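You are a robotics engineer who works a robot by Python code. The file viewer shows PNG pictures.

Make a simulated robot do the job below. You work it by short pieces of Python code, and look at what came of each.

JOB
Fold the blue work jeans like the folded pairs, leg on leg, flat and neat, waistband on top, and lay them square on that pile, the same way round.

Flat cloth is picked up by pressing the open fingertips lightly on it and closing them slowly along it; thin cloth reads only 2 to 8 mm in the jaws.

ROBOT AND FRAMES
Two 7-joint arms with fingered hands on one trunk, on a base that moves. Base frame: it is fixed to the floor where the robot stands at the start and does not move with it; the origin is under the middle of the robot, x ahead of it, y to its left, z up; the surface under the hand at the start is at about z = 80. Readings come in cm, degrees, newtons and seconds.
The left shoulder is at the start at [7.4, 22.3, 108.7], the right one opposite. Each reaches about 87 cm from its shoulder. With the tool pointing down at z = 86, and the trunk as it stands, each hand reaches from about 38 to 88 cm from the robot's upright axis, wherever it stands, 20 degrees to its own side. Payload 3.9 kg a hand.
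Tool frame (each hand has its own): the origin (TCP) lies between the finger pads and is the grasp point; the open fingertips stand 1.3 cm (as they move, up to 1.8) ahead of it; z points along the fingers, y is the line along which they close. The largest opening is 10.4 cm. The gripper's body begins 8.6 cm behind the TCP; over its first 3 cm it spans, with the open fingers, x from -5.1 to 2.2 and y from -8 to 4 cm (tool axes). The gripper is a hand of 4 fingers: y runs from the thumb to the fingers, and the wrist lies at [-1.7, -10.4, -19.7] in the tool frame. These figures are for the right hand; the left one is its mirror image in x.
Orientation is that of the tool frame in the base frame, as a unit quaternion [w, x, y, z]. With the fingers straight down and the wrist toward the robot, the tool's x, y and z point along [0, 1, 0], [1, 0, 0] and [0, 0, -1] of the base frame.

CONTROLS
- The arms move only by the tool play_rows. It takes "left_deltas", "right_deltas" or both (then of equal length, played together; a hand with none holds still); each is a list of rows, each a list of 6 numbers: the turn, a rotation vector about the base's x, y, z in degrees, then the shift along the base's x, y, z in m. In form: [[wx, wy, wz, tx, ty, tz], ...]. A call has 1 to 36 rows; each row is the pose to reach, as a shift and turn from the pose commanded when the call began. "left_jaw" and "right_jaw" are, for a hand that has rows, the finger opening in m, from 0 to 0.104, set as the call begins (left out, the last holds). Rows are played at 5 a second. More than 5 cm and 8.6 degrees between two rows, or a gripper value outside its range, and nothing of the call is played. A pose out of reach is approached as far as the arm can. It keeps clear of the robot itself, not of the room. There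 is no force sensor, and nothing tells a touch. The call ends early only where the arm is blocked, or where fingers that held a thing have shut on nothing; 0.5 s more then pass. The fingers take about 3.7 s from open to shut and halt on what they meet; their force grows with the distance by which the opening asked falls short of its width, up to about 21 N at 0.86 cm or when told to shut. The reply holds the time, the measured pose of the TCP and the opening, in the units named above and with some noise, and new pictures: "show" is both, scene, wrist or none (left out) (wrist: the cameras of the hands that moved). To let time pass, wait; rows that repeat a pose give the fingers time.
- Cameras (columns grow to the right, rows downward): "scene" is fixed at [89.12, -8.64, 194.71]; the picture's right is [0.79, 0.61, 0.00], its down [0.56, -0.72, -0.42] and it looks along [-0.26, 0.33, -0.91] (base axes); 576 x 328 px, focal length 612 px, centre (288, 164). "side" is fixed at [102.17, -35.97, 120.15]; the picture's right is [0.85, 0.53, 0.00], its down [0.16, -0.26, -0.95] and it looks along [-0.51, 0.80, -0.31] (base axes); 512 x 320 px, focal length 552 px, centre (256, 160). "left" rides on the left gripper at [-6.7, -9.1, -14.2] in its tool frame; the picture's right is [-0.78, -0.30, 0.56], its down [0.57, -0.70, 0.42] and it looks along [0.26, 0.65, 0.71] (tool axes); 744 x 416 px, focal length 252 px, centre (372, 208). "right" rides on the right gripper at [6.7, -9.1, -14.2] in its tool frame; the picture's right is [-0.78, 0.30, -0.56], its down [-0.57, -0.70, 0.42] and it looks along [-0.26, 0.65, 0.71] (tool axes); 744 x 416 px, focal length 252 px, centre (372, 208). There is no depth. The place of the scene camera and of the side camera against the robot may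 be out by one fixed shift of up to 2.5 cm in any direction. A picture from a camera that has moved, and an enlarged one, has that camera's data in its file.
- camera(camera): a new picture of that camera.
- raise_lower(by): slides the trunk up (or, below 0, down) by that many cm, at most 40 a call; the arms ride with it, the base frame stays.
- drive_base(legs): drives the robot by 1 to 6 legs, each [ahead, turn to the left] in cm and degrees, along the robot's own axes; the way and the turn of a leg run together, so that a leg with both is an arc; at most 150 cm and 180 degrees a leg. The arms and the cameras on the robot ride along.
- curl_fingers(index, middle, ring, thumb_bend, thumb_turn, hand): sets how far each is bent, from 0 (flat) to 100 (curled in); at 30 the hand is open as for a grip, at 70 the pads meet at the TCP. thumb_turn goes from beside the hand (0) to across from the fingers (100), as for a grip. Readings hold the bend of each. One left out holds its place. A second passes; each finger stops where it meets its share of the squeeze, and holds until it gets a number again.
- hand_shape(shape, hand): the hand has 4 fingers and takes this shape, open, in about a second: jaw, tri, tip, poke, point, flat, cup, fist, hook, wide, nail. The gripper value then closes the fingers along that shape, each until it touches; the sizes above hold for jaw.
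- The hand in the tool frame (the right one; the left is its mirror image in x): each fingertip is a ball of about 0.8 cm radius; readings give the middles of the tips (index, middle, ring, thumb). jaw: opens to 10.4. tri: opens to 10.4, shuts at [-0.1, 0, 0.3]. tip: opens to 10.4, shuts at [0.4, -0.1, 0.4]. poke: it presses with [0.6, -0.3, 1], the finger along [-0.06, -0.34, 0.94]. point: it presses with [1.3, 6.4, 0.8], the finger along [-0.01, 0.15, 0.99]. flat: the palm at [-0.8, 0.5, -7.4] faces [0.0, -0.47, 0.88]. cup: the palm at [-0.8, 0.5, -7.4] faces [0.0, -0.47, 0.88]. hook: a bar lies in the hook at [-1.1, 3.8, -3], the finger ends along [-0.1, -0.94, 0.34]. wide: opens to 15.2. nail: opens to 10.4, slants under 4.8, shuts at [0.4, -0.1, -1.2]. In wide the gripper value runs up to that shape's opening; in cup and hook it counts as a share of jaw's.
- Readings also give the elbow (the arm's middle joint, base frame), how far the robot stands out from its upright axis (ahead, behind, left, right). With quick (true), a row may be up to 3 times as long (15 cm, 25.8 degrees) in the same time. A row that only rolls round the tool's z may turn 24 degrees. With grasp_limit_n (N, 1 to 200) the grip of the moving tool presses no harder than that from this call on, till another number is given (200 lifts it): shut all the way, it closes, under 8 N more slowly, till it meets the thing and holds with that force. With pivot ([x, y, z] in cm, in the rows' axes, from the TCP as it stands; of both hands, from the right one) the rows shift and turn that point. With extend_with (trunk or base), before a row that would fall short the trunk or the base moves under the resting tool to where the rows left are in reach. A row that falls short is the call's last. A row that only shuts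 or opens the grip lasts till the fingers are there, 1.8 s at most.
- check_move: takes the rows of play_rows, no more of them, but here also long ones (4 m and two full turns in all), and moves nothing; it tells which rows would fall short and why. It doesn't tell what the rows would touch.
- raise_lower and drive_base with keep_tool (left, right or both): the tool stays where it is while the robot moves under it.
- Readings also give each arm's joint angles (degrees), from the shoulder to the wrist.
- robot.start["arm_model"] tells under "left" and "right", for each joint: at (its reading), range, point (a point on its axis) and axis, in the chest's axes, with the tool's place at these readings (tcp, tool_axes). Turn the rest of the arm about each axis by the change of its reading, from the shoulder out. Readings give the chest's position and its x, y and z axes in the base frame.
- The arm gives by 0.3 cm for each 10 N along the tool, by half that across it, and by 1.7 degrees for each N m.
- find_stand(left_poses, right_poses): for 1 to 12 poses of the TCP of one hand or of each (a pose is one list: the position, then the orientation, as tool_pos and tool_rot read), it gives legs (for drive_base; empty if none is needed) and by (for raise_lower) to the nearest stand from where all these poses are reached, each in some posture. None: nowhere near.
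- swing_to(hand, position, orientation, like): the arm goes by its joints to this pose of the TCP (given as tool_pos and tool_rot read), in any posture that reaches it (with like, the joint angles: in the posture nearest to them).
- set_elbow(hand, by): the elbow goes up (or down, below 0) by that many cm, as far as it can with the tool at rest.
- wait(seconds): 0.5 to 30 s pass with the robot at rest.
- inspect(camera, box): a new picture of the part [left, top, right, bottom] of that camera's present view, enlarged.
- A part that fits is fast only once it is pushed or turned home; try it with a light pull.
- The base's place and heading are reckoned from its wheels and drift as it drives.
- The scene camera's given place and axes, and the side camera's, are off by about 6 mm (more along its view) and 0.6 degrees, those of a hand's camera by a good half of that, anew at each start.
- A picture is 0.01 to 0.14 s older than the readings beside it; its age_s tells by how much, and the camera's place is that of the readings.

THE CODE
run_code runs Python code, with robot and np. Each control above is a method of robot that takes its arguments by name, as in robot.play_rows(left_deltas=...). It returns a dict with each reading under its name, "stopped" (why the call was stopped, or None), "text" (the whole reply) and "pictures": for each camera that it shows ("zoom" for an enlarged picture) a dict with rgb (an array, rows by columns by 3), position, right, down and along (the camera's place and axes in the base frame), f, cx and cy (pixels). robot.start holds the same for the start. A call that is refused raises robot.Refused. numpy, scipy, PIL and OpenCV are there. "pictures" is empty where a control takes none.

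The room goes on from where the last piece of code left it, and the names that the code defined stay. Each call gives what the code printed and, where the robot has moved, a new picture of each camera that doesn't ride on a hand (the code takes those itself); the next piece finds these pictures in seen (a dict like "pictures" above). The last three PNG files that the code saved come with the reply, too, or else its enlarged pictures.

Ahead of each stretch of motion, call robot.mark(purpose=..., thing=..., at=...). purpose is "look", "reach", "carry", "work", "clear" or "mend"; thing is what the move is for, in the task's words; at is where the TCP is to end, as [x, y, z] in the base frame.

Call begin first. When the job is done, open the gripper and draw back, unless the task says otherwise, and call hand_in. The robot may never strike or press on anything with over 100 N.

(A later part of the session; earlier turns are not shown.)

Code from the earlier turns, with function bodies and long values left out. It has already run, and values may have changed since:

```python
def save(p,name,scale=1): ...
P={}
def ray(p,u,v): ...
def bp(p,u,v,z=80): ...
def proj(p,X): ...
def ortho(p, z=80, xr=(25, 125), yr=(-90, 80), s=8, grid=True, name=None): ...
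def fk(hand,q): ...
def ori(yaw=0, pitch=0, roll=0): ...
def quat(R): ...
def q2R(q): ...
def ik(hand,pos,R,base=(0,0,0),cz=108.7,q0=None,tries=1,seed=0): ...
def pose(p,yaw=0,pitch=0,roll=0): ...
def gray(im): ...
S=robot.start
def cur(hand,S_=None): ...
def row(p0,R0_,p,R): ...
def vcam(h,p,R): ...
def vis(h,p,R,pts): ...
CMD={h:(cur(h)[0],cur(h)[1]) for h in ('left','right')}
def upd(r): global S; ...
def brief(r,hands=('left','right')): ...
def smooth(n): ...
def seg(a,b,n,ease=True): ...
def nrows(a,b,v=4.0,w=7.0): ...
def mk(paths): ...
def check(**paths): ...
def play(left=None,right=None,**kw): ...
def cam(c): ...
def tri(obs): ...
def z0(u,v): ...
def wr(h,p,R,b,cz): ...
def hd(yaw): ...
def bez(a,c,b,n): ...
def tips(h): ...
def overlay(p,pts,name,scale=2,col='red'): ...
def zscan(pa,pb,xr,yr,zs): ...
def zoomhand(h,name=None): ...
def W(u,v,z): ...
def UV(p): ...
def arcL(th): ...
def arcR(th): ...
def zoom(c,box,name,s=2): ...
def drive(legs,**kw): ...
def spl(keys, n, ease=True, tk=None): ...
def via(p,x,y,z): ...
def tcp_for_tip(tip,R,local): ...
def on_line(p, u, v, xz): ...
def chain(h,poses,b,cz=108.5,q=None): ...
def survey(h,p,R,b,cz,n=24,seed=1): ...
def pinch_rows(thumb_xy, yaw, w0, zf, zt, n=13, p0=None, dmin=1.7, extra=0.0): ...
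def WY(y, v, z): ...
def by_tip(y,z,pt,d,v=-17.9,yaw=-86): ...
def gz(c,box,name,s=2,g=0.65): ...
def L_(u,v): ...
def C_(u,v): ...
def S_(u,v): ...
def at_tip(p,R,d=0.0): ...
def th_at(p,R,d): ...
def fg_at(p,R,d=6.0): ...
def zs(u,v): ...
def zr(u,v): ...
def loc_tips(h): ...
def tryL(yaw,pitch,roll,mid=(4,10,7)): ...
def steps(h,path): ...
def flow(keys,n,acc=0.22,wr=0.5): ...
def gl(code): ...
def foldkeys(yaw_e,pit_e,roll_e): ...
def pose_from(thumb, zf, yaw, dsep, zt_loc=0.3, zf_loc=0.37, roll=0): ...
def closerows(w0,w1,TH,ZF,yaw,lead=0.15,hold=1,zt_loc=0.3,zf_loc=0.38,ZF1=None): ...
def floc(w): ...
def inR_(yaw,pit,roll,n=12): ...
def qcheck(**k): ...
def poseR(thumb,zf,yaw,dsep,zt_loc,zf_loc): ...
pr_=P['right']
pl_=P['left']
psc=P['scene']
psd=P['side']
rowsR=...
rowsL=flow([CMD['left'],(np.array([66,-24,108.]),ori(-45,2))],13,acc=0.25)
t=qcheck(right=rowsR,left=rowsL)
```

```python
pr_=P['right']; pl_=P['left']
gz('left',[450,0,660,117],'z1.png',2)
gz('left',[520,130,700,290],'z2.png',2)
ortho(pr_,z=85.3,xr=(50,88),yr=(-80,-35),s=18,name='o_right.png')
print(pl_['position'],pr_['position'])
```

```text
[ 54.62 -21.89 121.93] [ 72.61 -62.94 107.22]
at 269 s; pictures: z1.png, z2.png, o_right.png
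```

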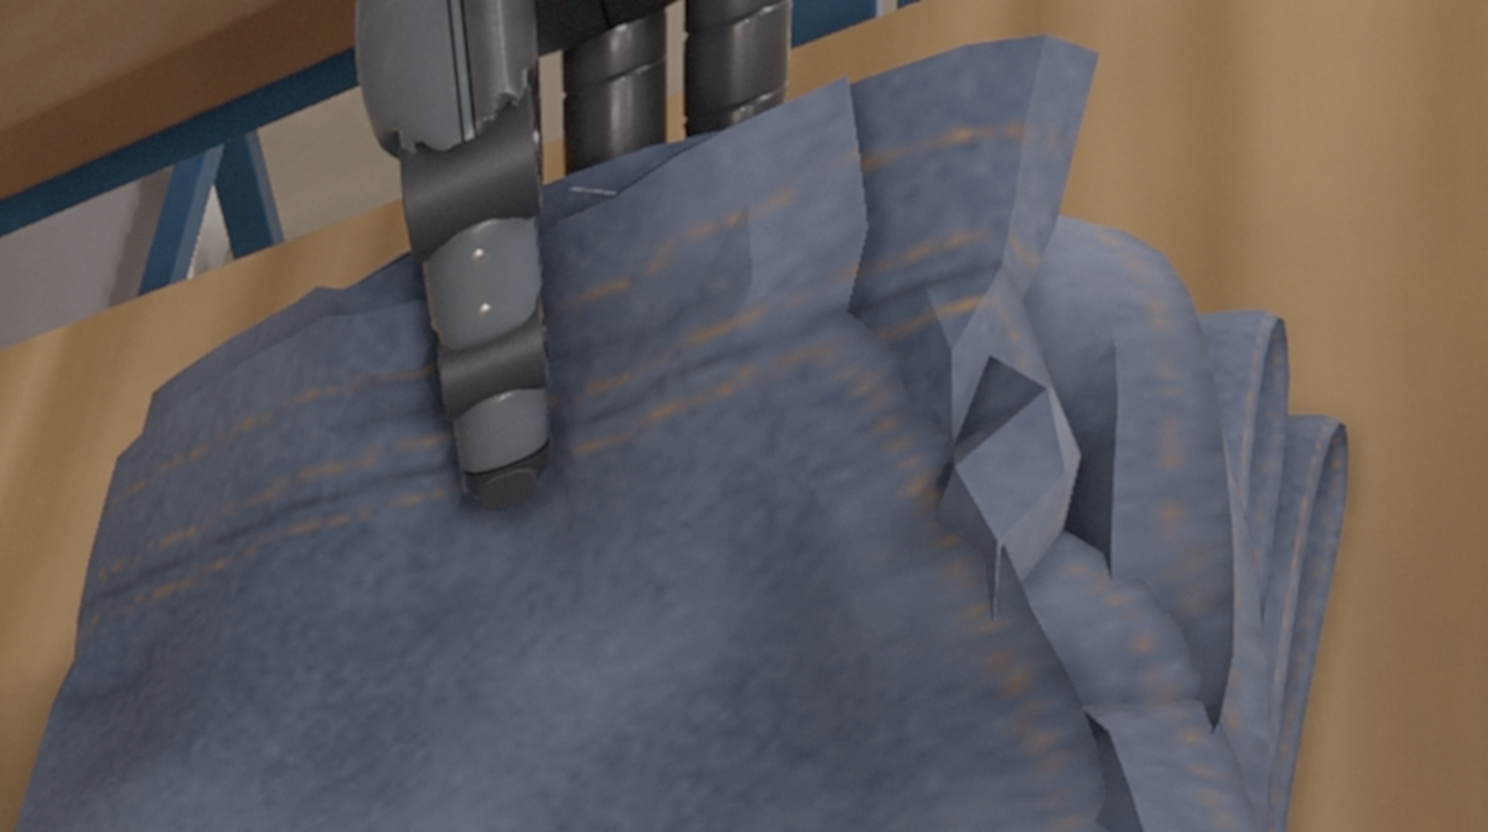

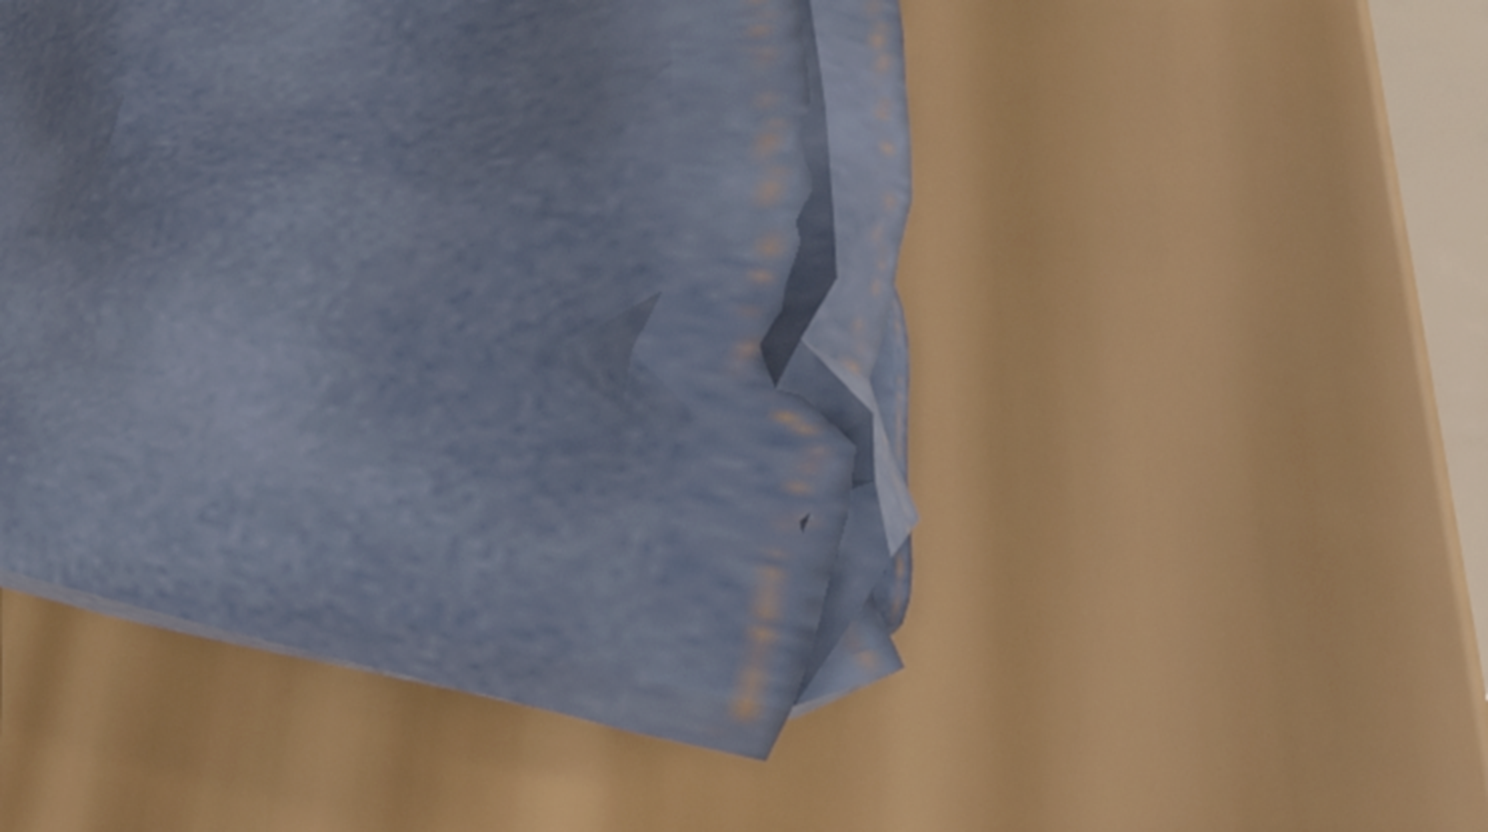

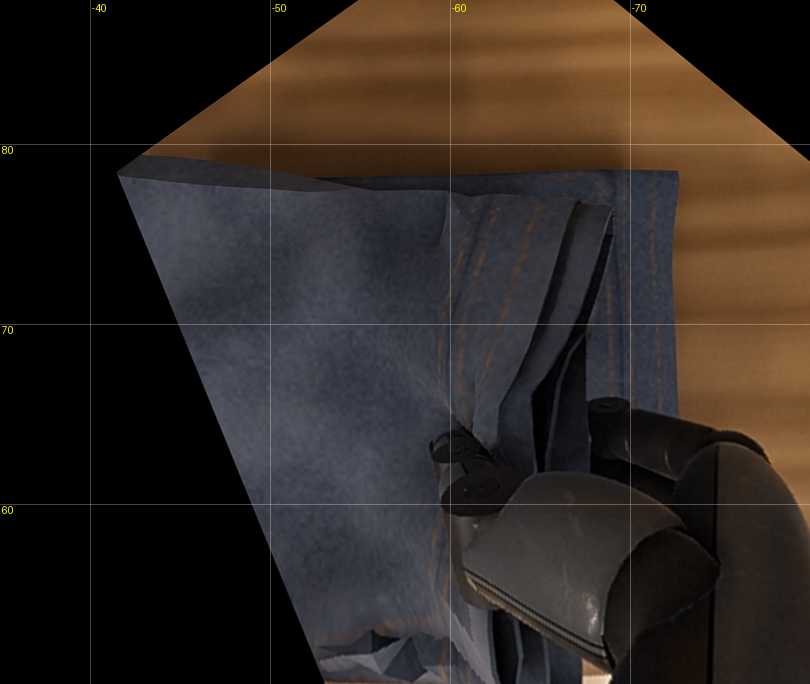

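```python
rowsR=flow([CMD['right'],(np.array([66.6,-64.5,89.6]),ori(-85,-32)),(np.array([67.1,-65.8,88.3]),ori(-83,-30))],7,acc=0.3)
t=qcheck(right=rowsR); print(t,steps('right',rowsR))
if 'every row' in t:
    r=play(right=rowsR)
    print(tips('right'),S['right_fingertips'],cur('right')[0]-rowsR[-1][0])
    cam('right'); cam('left'); save(P['left'],'left.png',1.5)
    ortho(P['left'],z=87.8,xr=(42,88),yr=(-80,-20),s=16,name='o_left.png')
    ortho(P['right'],z=85.3,xr=(50,88),yr=(-80,-35),s=18,name='o_right.png')
```

```text
every row is in reach (np.float64(0.7306896963715154), np.float64(1.175238840849628))
t 271.4 stopped None base [18.24, 4.68, -2.3] chest [18.06, 4.6, 117.89]
  right [67.02, -65.5, 88.37] w 0.59 bend [69.0, 68.0, 70.0, 60.0, 100.0] q [57.0, 65.1, -34.3, 1.5, -112.8, 77.0, -152.4] elb [43.81, -40.51, 116.02]
[[ 67.842207   -65.93974124  87.56377218]
 [ 65.89549901 -66.07933588  87.37001627]
 [ 64.11339946 -66.60234752  87.98489839]
 [ 66.82200011 -63.40340465  89.16623111]] [[0.76, 0.87, 0.43], [-1.19, 0.88, 0.64], [-3.02, 0.83, -0.05], [0.06, -2.22, 0.37]] [-0.08  0.3   0.07]
at 272 s; pictures: scene, side, left.png, o_left.png, o_right.png
```

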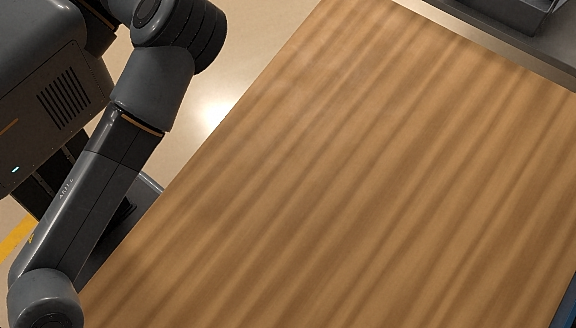

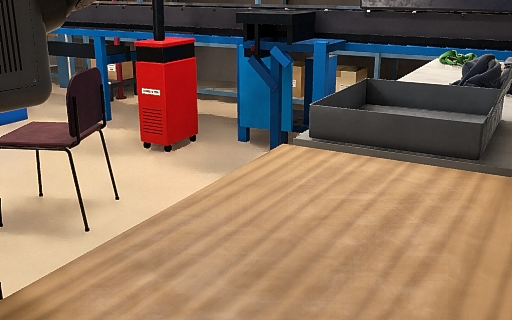

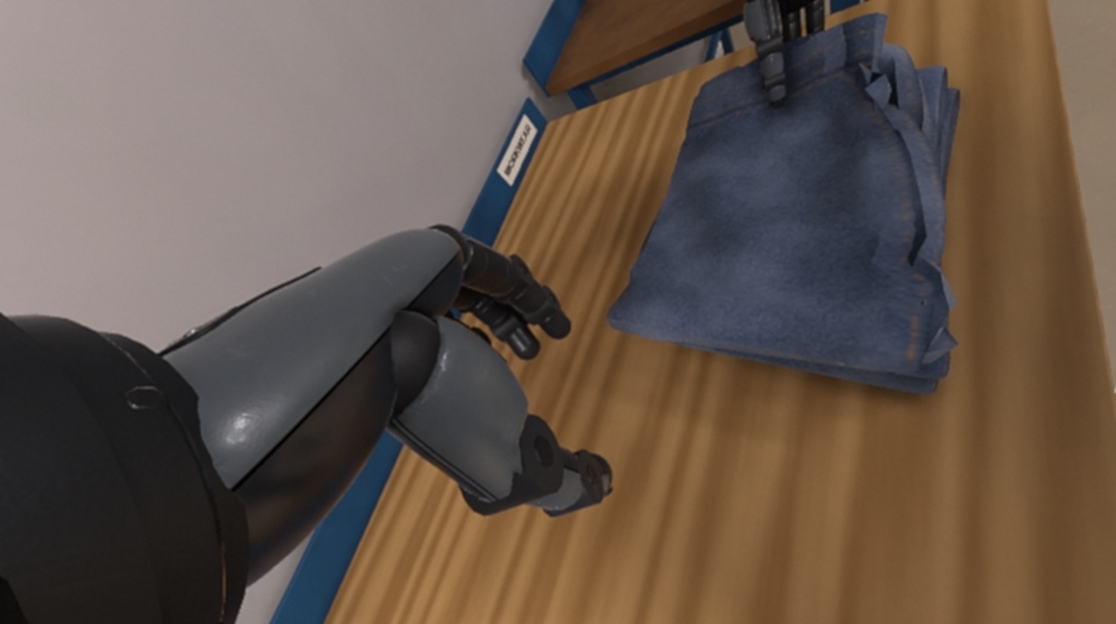

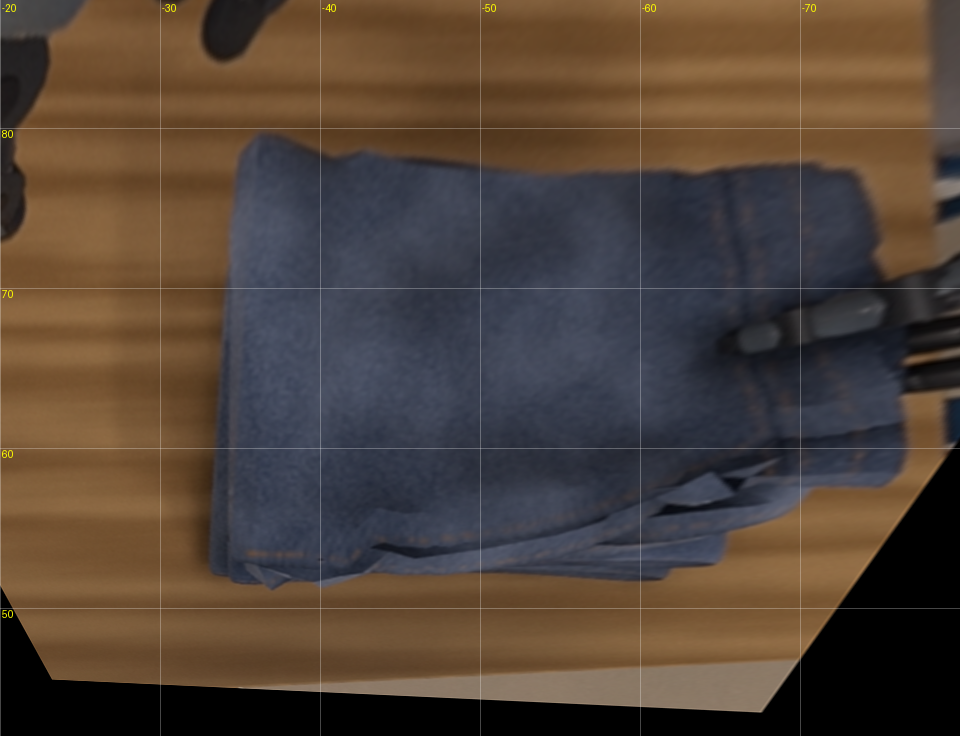

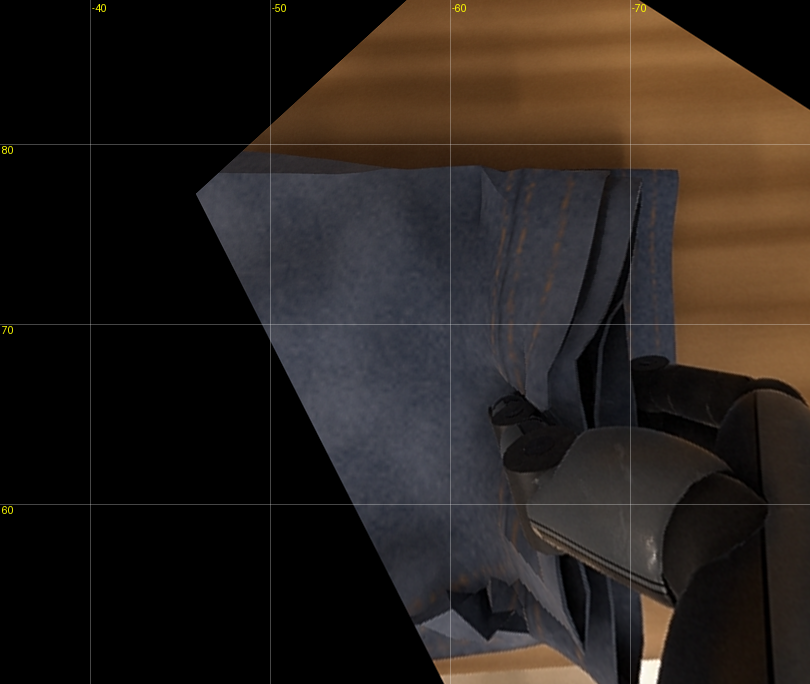

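```python
rows=[]
for i in range(1,17):
    sep=min(11.4,3.2+2.8*(i*0.2+0.05))
    a=(sep-3.2)/8.2
    zt=np.interp(sep,[3,8,10,12],[0.33,0.3,0.24,0.06])
    thz=np.interp(sep,[3.2,5,8,11.4],[89.1,88.9,88.7,88.6]); fz=np.interp(sep,[3.2,5,8,11.4],[87.45,87.2,86.9,86.8])
    p_,R_,pit=poseR([66.85,-63.5-0.5*a,thz],fz,-83-3*a,sep,zt,0.45)
    off=np.interp(sep,[3.2,5.0],[0.65,0.0])   # thumb stands off-centre while it holds
    rows.append((p_+R_@np.array([0,off,0]),R_))
print(np.round([p_ for p_,_ in rows],1),pit)
t=qcheck(right=rows); print(t,steps('right',rows))
if 'every row' in t:
    robot.mark(purpose='clear',thing='folded jeans: let go on the pile',at=[float(x) for x in rows[-1][0]])
    r=play(right=rows,right_jaw=0.098)
    print(tips('right'),S['right_fingertips'],cur('right')[0]-rows[-1][0])
    cam('right'); cam('left'); save(P['right'],'right.png',1.5)
    gz('left',[420,0,680,146],'z1.png',2)
    ortho(P['left'],z=87.8,xr=(42,88),yr=(-80,-20),s=16,name='o_left.png')
```

```text
[[ 67.1 -65.8  88.4]
 [ 67.1 -66.   88.4]
 [ 67.1 -66.1  88.4]
 [ 67.1 -66.4  88.4]
 [ 67.2 -66.7  88.3]
 [ 67.2 -67.   88.3]
 [ 67.2 -67.4  88.2]
 [ 67.2 -67.7  88.2]
 [ 67.2 -68.   88.1]
 [ 67.2 -68.3  88.1]
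 [ 67.2 -68.6  88.1]
 [ 67.2 -68.9  88.1]
 [ 67.2 -69.2  88. ]
 [ 67.2 -69.6  88. ]
 [ 67.2 -69.7  88. ]
 [ 67.2 -69.7  88. ]] -7.392514585463863
every row is in reach (np.float64(0.31851638382047615), np.float64(6.516015900892309))
t 275.5 stopped None base [18.24, 4.68, -2.3] chest [18.07, 4.57, 117.42]
  right [67.35, -69.7, 88.0] w 9.17 bend [33.0, 32.0, 32.0, 36.0, 98.0] q [34.2, 75.9, -26.5, 40.1, -124.8, 69.1, -124.0] elb [35.7, -44.69, 113.6]
[[ 68.92338414 -75.07220773  86.96450663]
 [ 66.69226069 -75.41469363  86.95493747]
 [ 64.28983298 -75.60964111  87.0364027 ]
 [ 66.89977047 -63.89864061  88.62009889]] [[1.18, 5.56, 0.32], [-1.07, 5.74, 0.3], [-3.48, 5.75, 0.21], [-0.03, -5.85, 0.14]] [ 0.10328634 -0.02673037  0.02291731]
at 277 s; pictures: scene, side, right.png, z1.png, o_left.png
```

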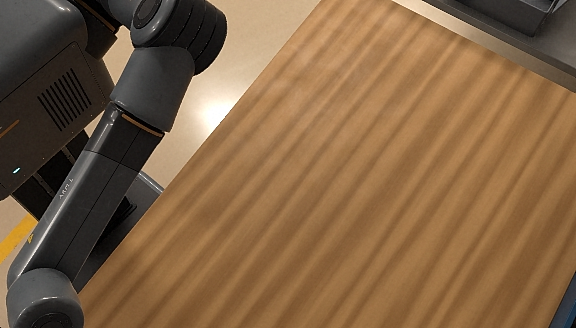

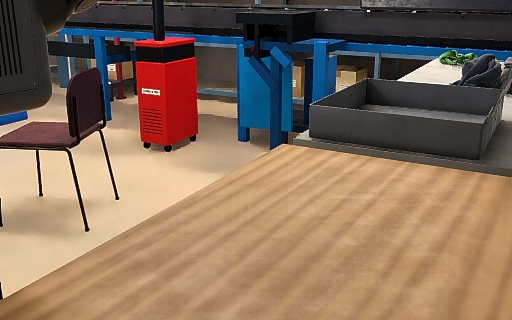

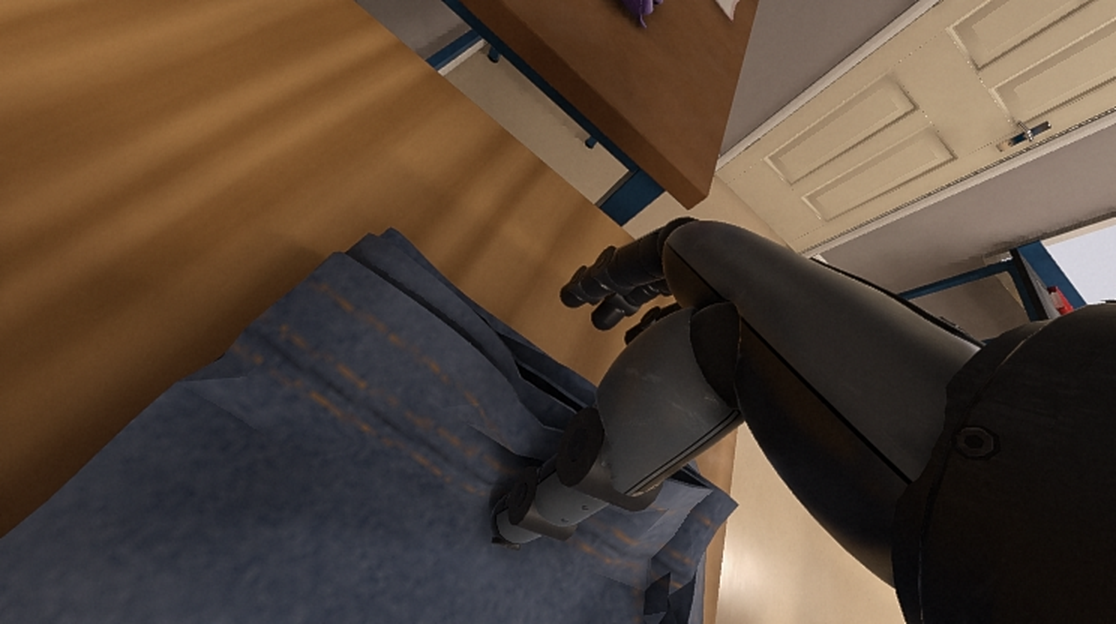

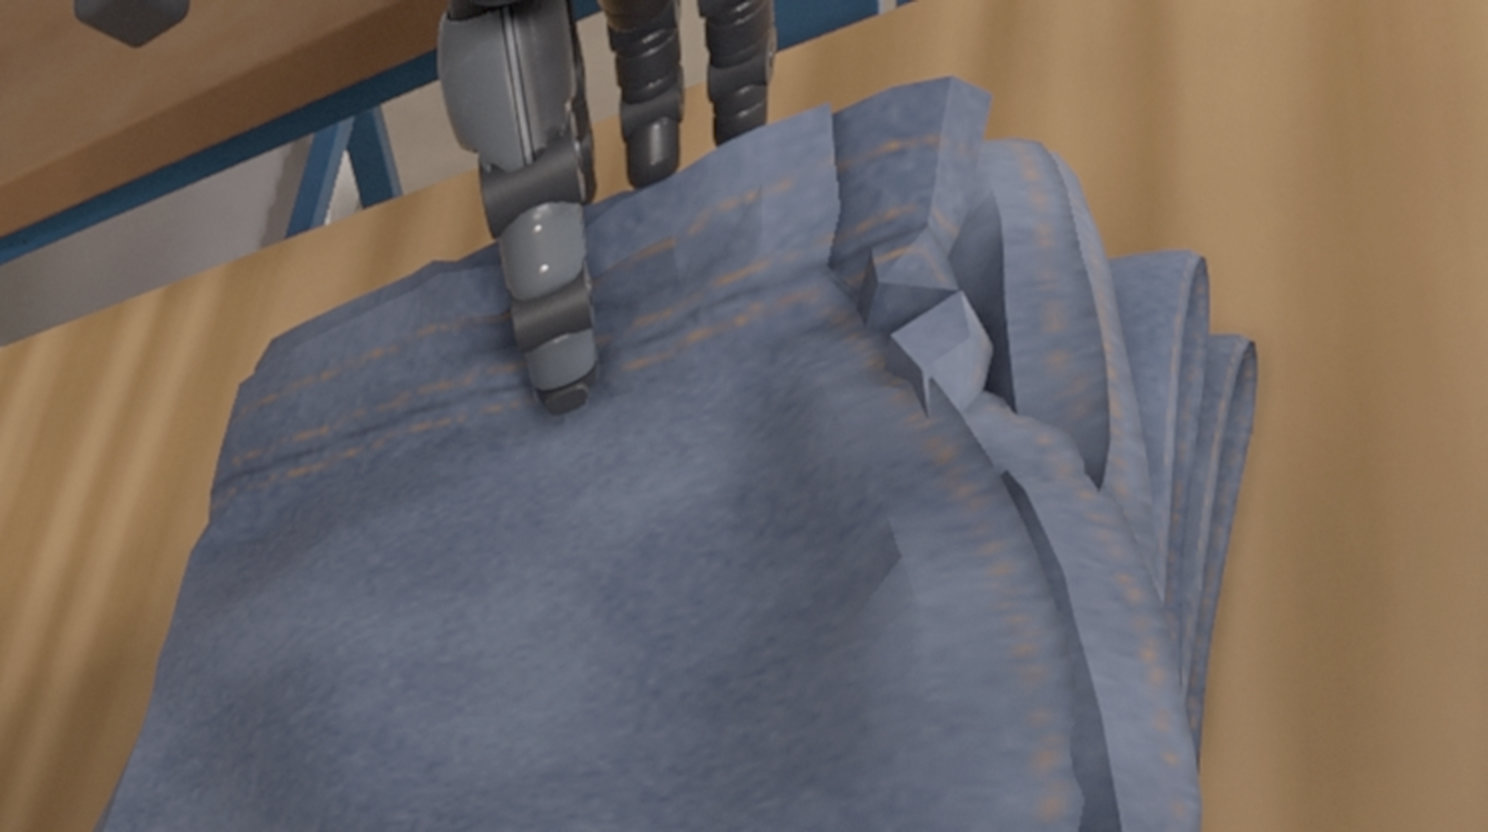

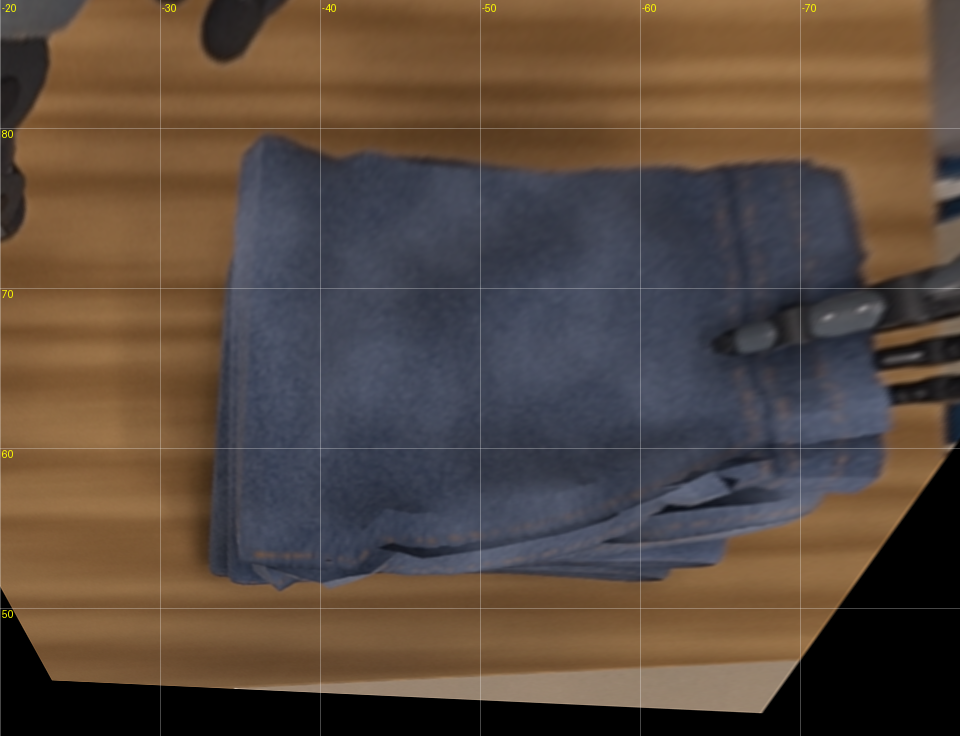

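```python
pr_=P['right']; pl_=P['left']
def zl(u,v): return (420+u/5.723,v/5.70)
print('top tube near corner',tri([(pl_,*zl(830,105)),(pr_,712/1.5,490/1.5)]))
print('low tube near corner',tri([(pl_,*zl(985,95)),(pr_,738/1.5,505/1.5)]))
print('far inner corner',tri([(pl_,*zl(270,340)),(pr_,366/1.5,235/1.5)]))
print('far outer corner',tri([(pl_,*zl(243,381)),(pr_,337/1.5,252/1.5)]))
print('far notch',tri([(pl_,*zl(192,550)),(pr_,176/1.5,382/1.5)]))
print('pile near corner top',bp(pl_,*zl(1203,258),85.0))
gz('right',[290,190,510,416],'z2.png',2)
```

```text
top tube near corner (array([ 60.34, -68.72,  91.73]), array([0.31, 0.31]))
low tube near corner (array([ 57.16, -69.56,  90.3 ]), array([0.11, 0.11]))
far inner corner (array([ 76.63, -69.07,  90.02]), array([0.85, 0.85]))
far outer corner (array([ 77.17, -67.97,  89.63]), array([0.59, 0.59]))
far notch (array([ 77.94, -62.31,  87.84]), array([0.38, 0.38]))
pile near corner top [ 52.54401692 -68.16923415  85.        ]
at 279 s; pictures: z2.png
```

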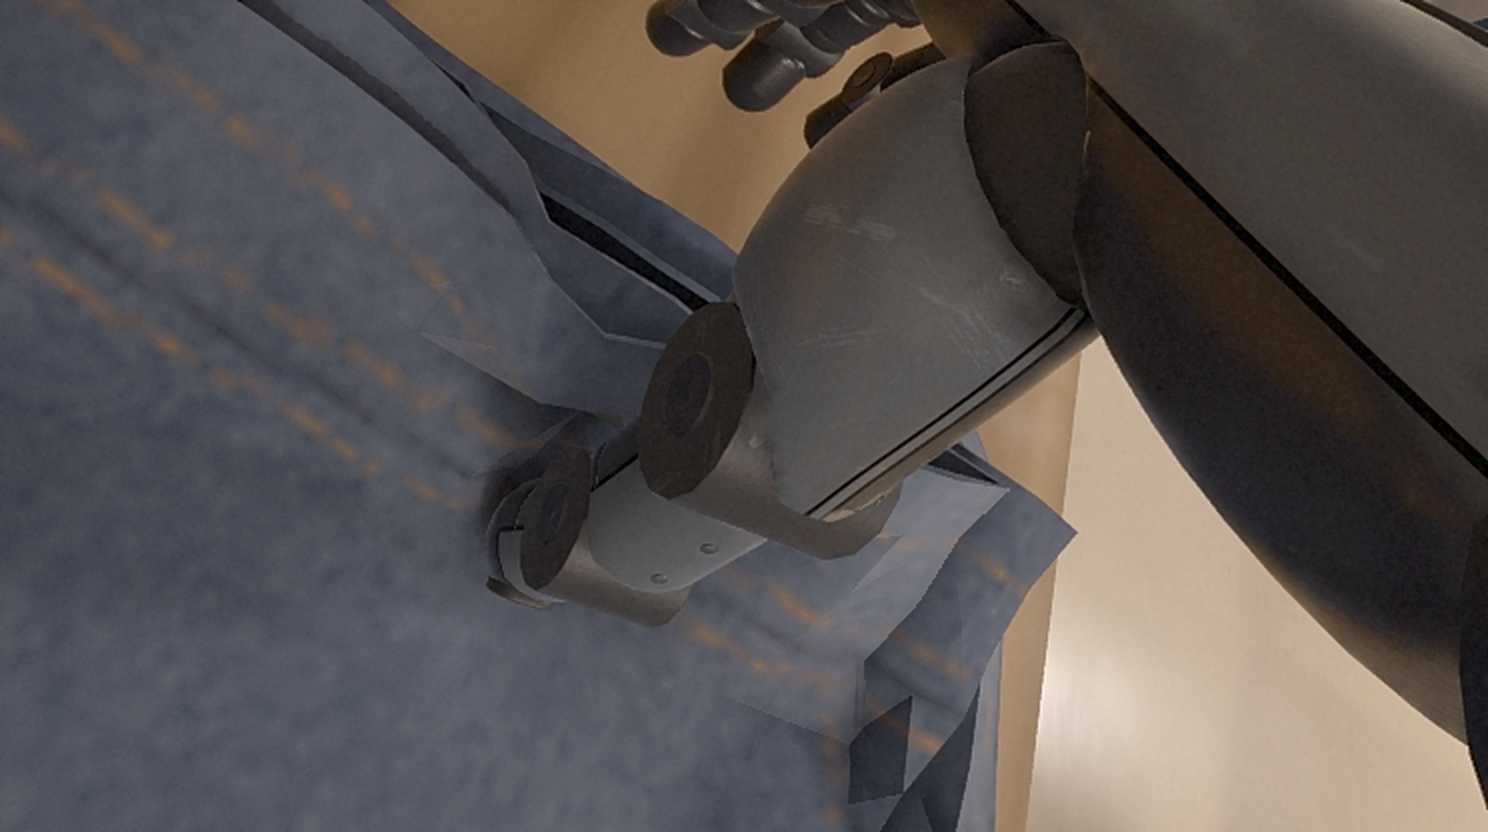

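```python
LR7=np.array([[1.1,4.5,0.38],[-1.1,4.55,0.39],[-3.4,4.6,0.07],[0,-4.7,0.3]])
Rs=ori(-86,-24,4)
print((Rs@(LR7-LR7[1]).T).T)
def ft(x,y,z,R=Rs): return (np.array([x,y,z])-R@LR7[1],R)
pc,Rc=CMD['right']
a=flow([CMD['right'],(pc+[0,0.3,3.5],ori(-86,-9)),(np.array([66.5,-67,95.5]),ori(-86,-15,2)),ft(64.6,-64,93.3),ft(64.4,-61.5,90.5),ft(64.4,-62.3,88.9)],15,acc=0.2)
b=flow([a[-1],ft(64.4,-65.5,88.7),ft(64.4,-68.3,88.5),ft(64.4,-69.6,88.35)],9,acc=0.25)
rows=a+b
t=qcheck(right=rows); print(t,steps('right',rows))
if 'every row' in t:
    robot.mark(purpose='work',thing='waistband of the folded jeans: smooth it flat',at=[float(x) for x in rows[-1][0]])
    r=play(right=rows,right_jaw=0.074)
    print(tips('right'),S['right_fingertips'],cur('right')[0]-rows[-1][0])
    cam('right'); cam('left'); save(P['right'],'right.png',1.5)
    gz('left',[420,0,680,146],'z1.png',2)
    ortho(P['left'],z=87.8,xr=(42,88),yr=(-80,-20),s=16,name='o_left.png')
```

```text
[[ 2.18434144  0.19445555  0.18286474]
 [ 0.          0.          0.        ]
 [-2.29547017 -0.33677728  0.11089525]
 [ 0.24021036  8.4510317   3.91190007]]
every row is in reach (np.float64(1.875574096821608), np.float64(2.411810282656653))
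t 286.0 stopped None base [18.24, 4.68, -2.3] chest [18.05, 4.59, 117.38]
  right [65.14, -65.51, 90.68] w 7.56 bend [41.0, 41.0, 41.0, 40.0, 99.0] q [26.9, 80.5, -19.7, 42.8, -106.6, 77.5, -130.4] elb [33.01, -45.8, 114.5]
[[ 66.65734845 -69.49233662  88.5567834 ]
 [ 64.4831623  -69.5356736   88.51165587]
 [ 62.14531814 -69.86608251  88.50782926]
 [ 64.75744161 -61.1886966   92.31715792]] [[1.09, 4.62, 0.37], [-1.08, 4.48, 0.32], [-3.43, 4.57, 0.11], [0.03, -4.63, 0.25]] [0.07781222 0.03592806 0.05170941]
at 286 s; pictures: scene, side, right.png, z1.png, o_left.png
```

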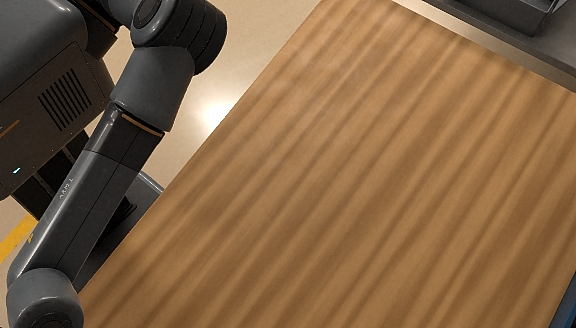

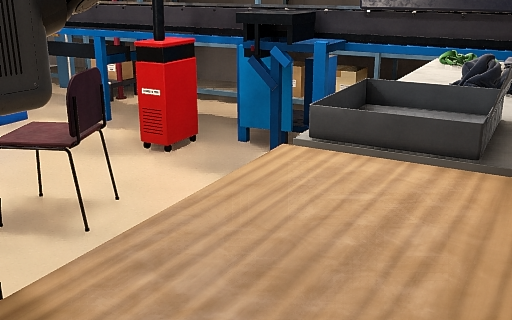

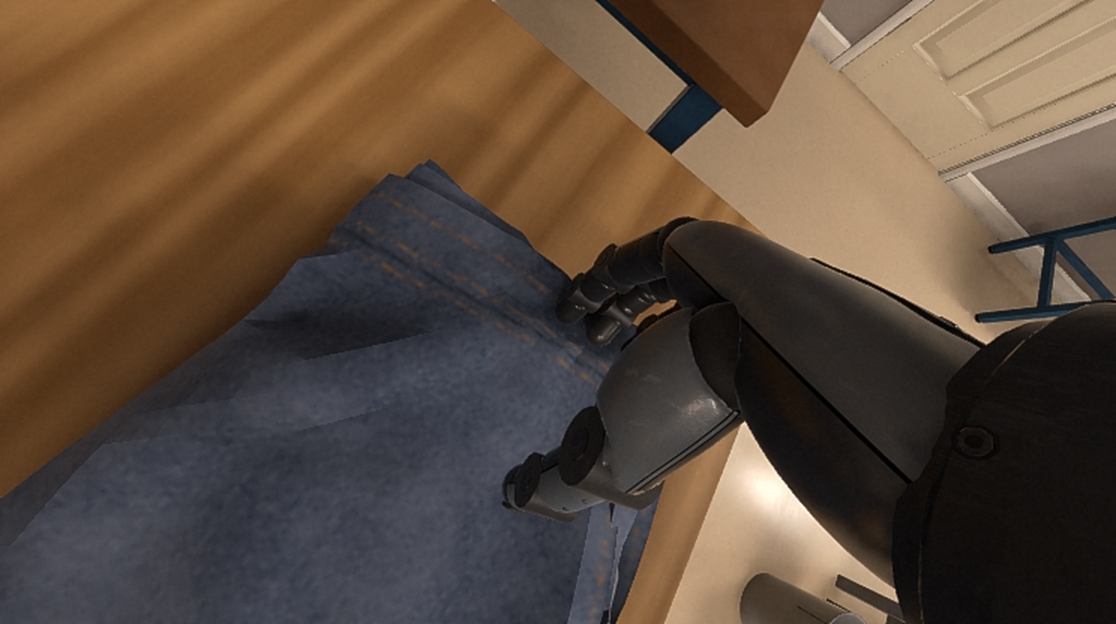

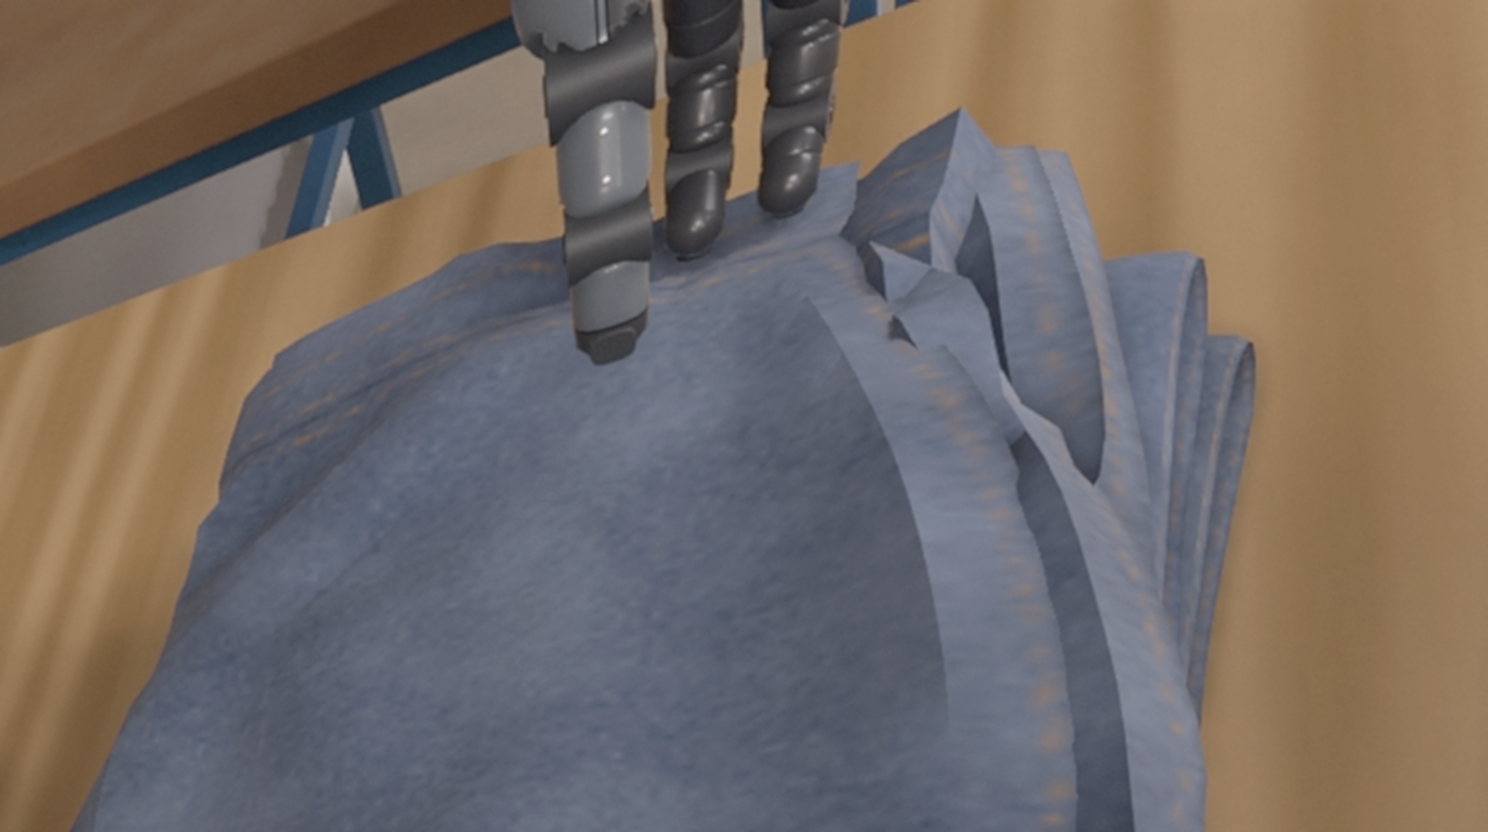

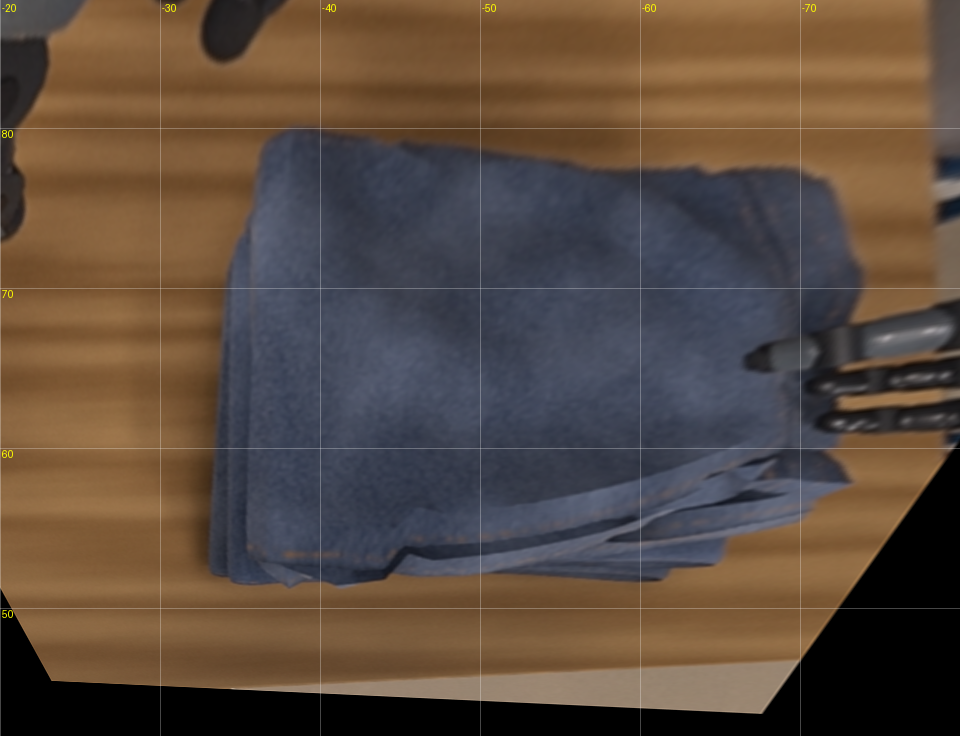

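```python
r=play(right=seg(CMD['right'],ft(64.4,-69.6,87.85),2)+[ft(64.4,-69.6,87.85)])
print(tips('right'),cur('right')[0]-CMD['right'][0])
pc,Rc=CMD['right']
rows=flow([CMD['right'],(pc+[0,0.3,4],Rc),(np.array([58,-61,101.]),ori(-60,-14,6)),(np.array([52,-55,105.]),ori(-35,0,20))],16,acc=0.25)
t=qcheck(right=rows); print(t,steps('right',rows))
if 'every row' in t:
    robot.mark(purpose='clear',thing='folded jeans on the pile',at=[52,-55,105])
    r=play(right=rows,right_jaw=0.09)
    cam('right'); cam('left'); save(P['right'],'right.png',1.5)
    gz('left',[390,0,680,290],'z1.png',2)
    ortho(P['right'],z=88,xr=(42,88),yr=(-80,-25),s=16,name='o_right.png')
```

```text
t 287.2 stopped None base [18.24, 4.68, -2.3] chest [18.05, 4.63, 117.39]
  right [65.1, -65.53, 90.31] w 7.59 bend [41.0, 42.0, 42.0, 40.0, 99.0] q [26.5, 80.3, -19.7, 42.8, -106.6, 77.0, -130.3] elb [32.92, -45.79, 114.3]
[[ 66.61980481 -69.51701114  88.19733924]
 [ 64.44569502 -69.55942311  88.14786346]
 [ 62.19923689 -69.85549653  88.23484863]
 [ 64.71613129 -61.20546013  91.93828123]] [0.03781222 0.01592806 0.18170941]
every row is in reach (np.float64(2.085448765218674), np.float64(5.107619715124379))
t 291.0 stopped None base [18.24, 4.68, -2.3] chest [18.08, 4.55, 117.42]
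  right [52.02, -55.07, 105.05] w 9.13 bend [35.0, 35.0, 35.0, 34.0, 98.0] q [-42.1, 60.2, 62.5, 99.0, -92.6, 72.5, -168.2] elb [9.99, -42.49, 109.69]
at 291 s; pictures: scene, side, right.png, z1.png, o_right.png
```

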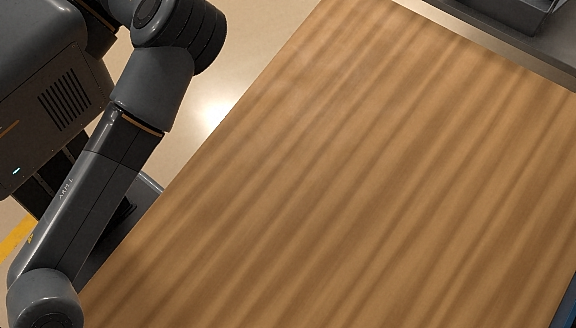

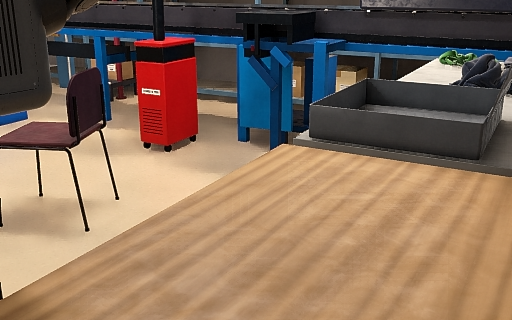

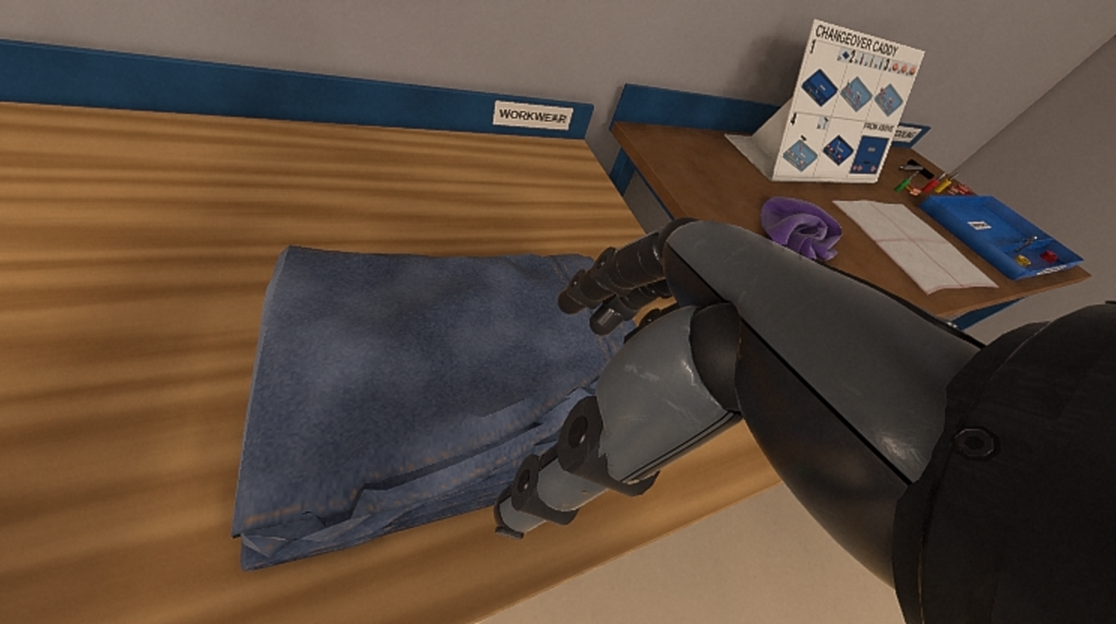

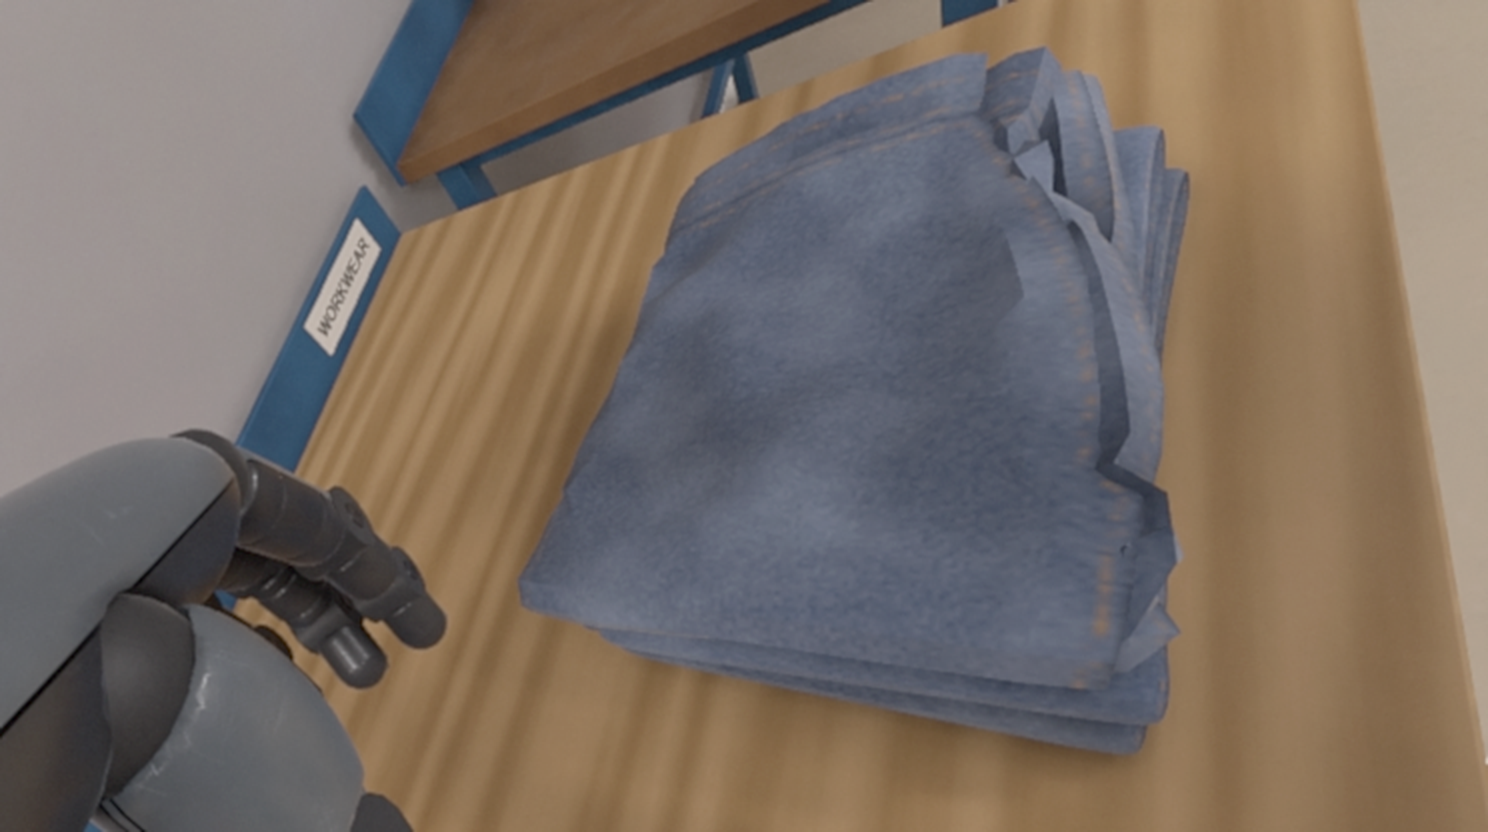

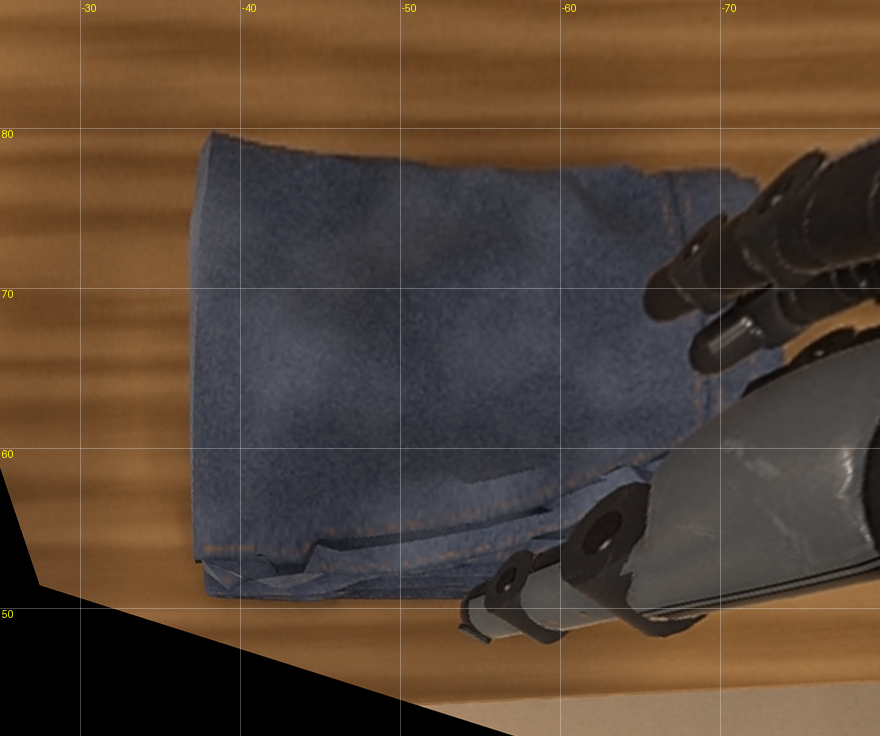

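```python
pr_=P['right']; pl_=P['left']
zs_=[]
for cam_,box,nm in [('right',[140,290,330,396],'z1.png'),('left',[440,0,660,123],'z2.png'),('right',[300,150,450,300],'z3.png')]:
    gz(cam_,box,nm,2)
def zl(u,v): return (535+(u-744)/2.869,145+(v-416)/2.869)
print('far-left corner',tri([(pl_,*zl(521,582)),(pr_,289/1.5,246/1.5)]))
print('near-left corner',tri([(pl_,*zl(1105,688)),(pr_,232/1.5,537/1.5)]))
print('near notch',tri([(pl_,*zl(1097,468)),(pr_,362/1.5,488/1.5)]))
print('far notch',tri([(pl_,*zl(654,266)),(pr_,527/1.5,254/1.5)]))
print('pile top near-left', bp(pl_,*zl(1160,720),84.3),' pile low near-left',bp(pl_,*zl(1140,752),81.3), bp(pr_,243/1.5,569/1.5,80.3))
```

```text
far-left corner (array([ 71.3 , -38.68,  92.36]), array([3.03, 3.03]))
near-left corner (array([ 51.22, -36.61,  88.52]), array([1.74, 1.74]))
near notch (array([ 51.78, -44.24,  90.45]), array([1.81, 1.81]))
far notch (array([ 68.54, -58.61,  93.15]), array([3.29, 3.29]))
pile top near-left [ 47.73164569 -36.57082636  84.3       ]  pile low near-left [ 47.68493685 -36.33150569  81.3       ] [ 52.15075534 -35.4729141   80.3       ]
at 291 s; pictures: z1.png, z2.png, z3.png
```

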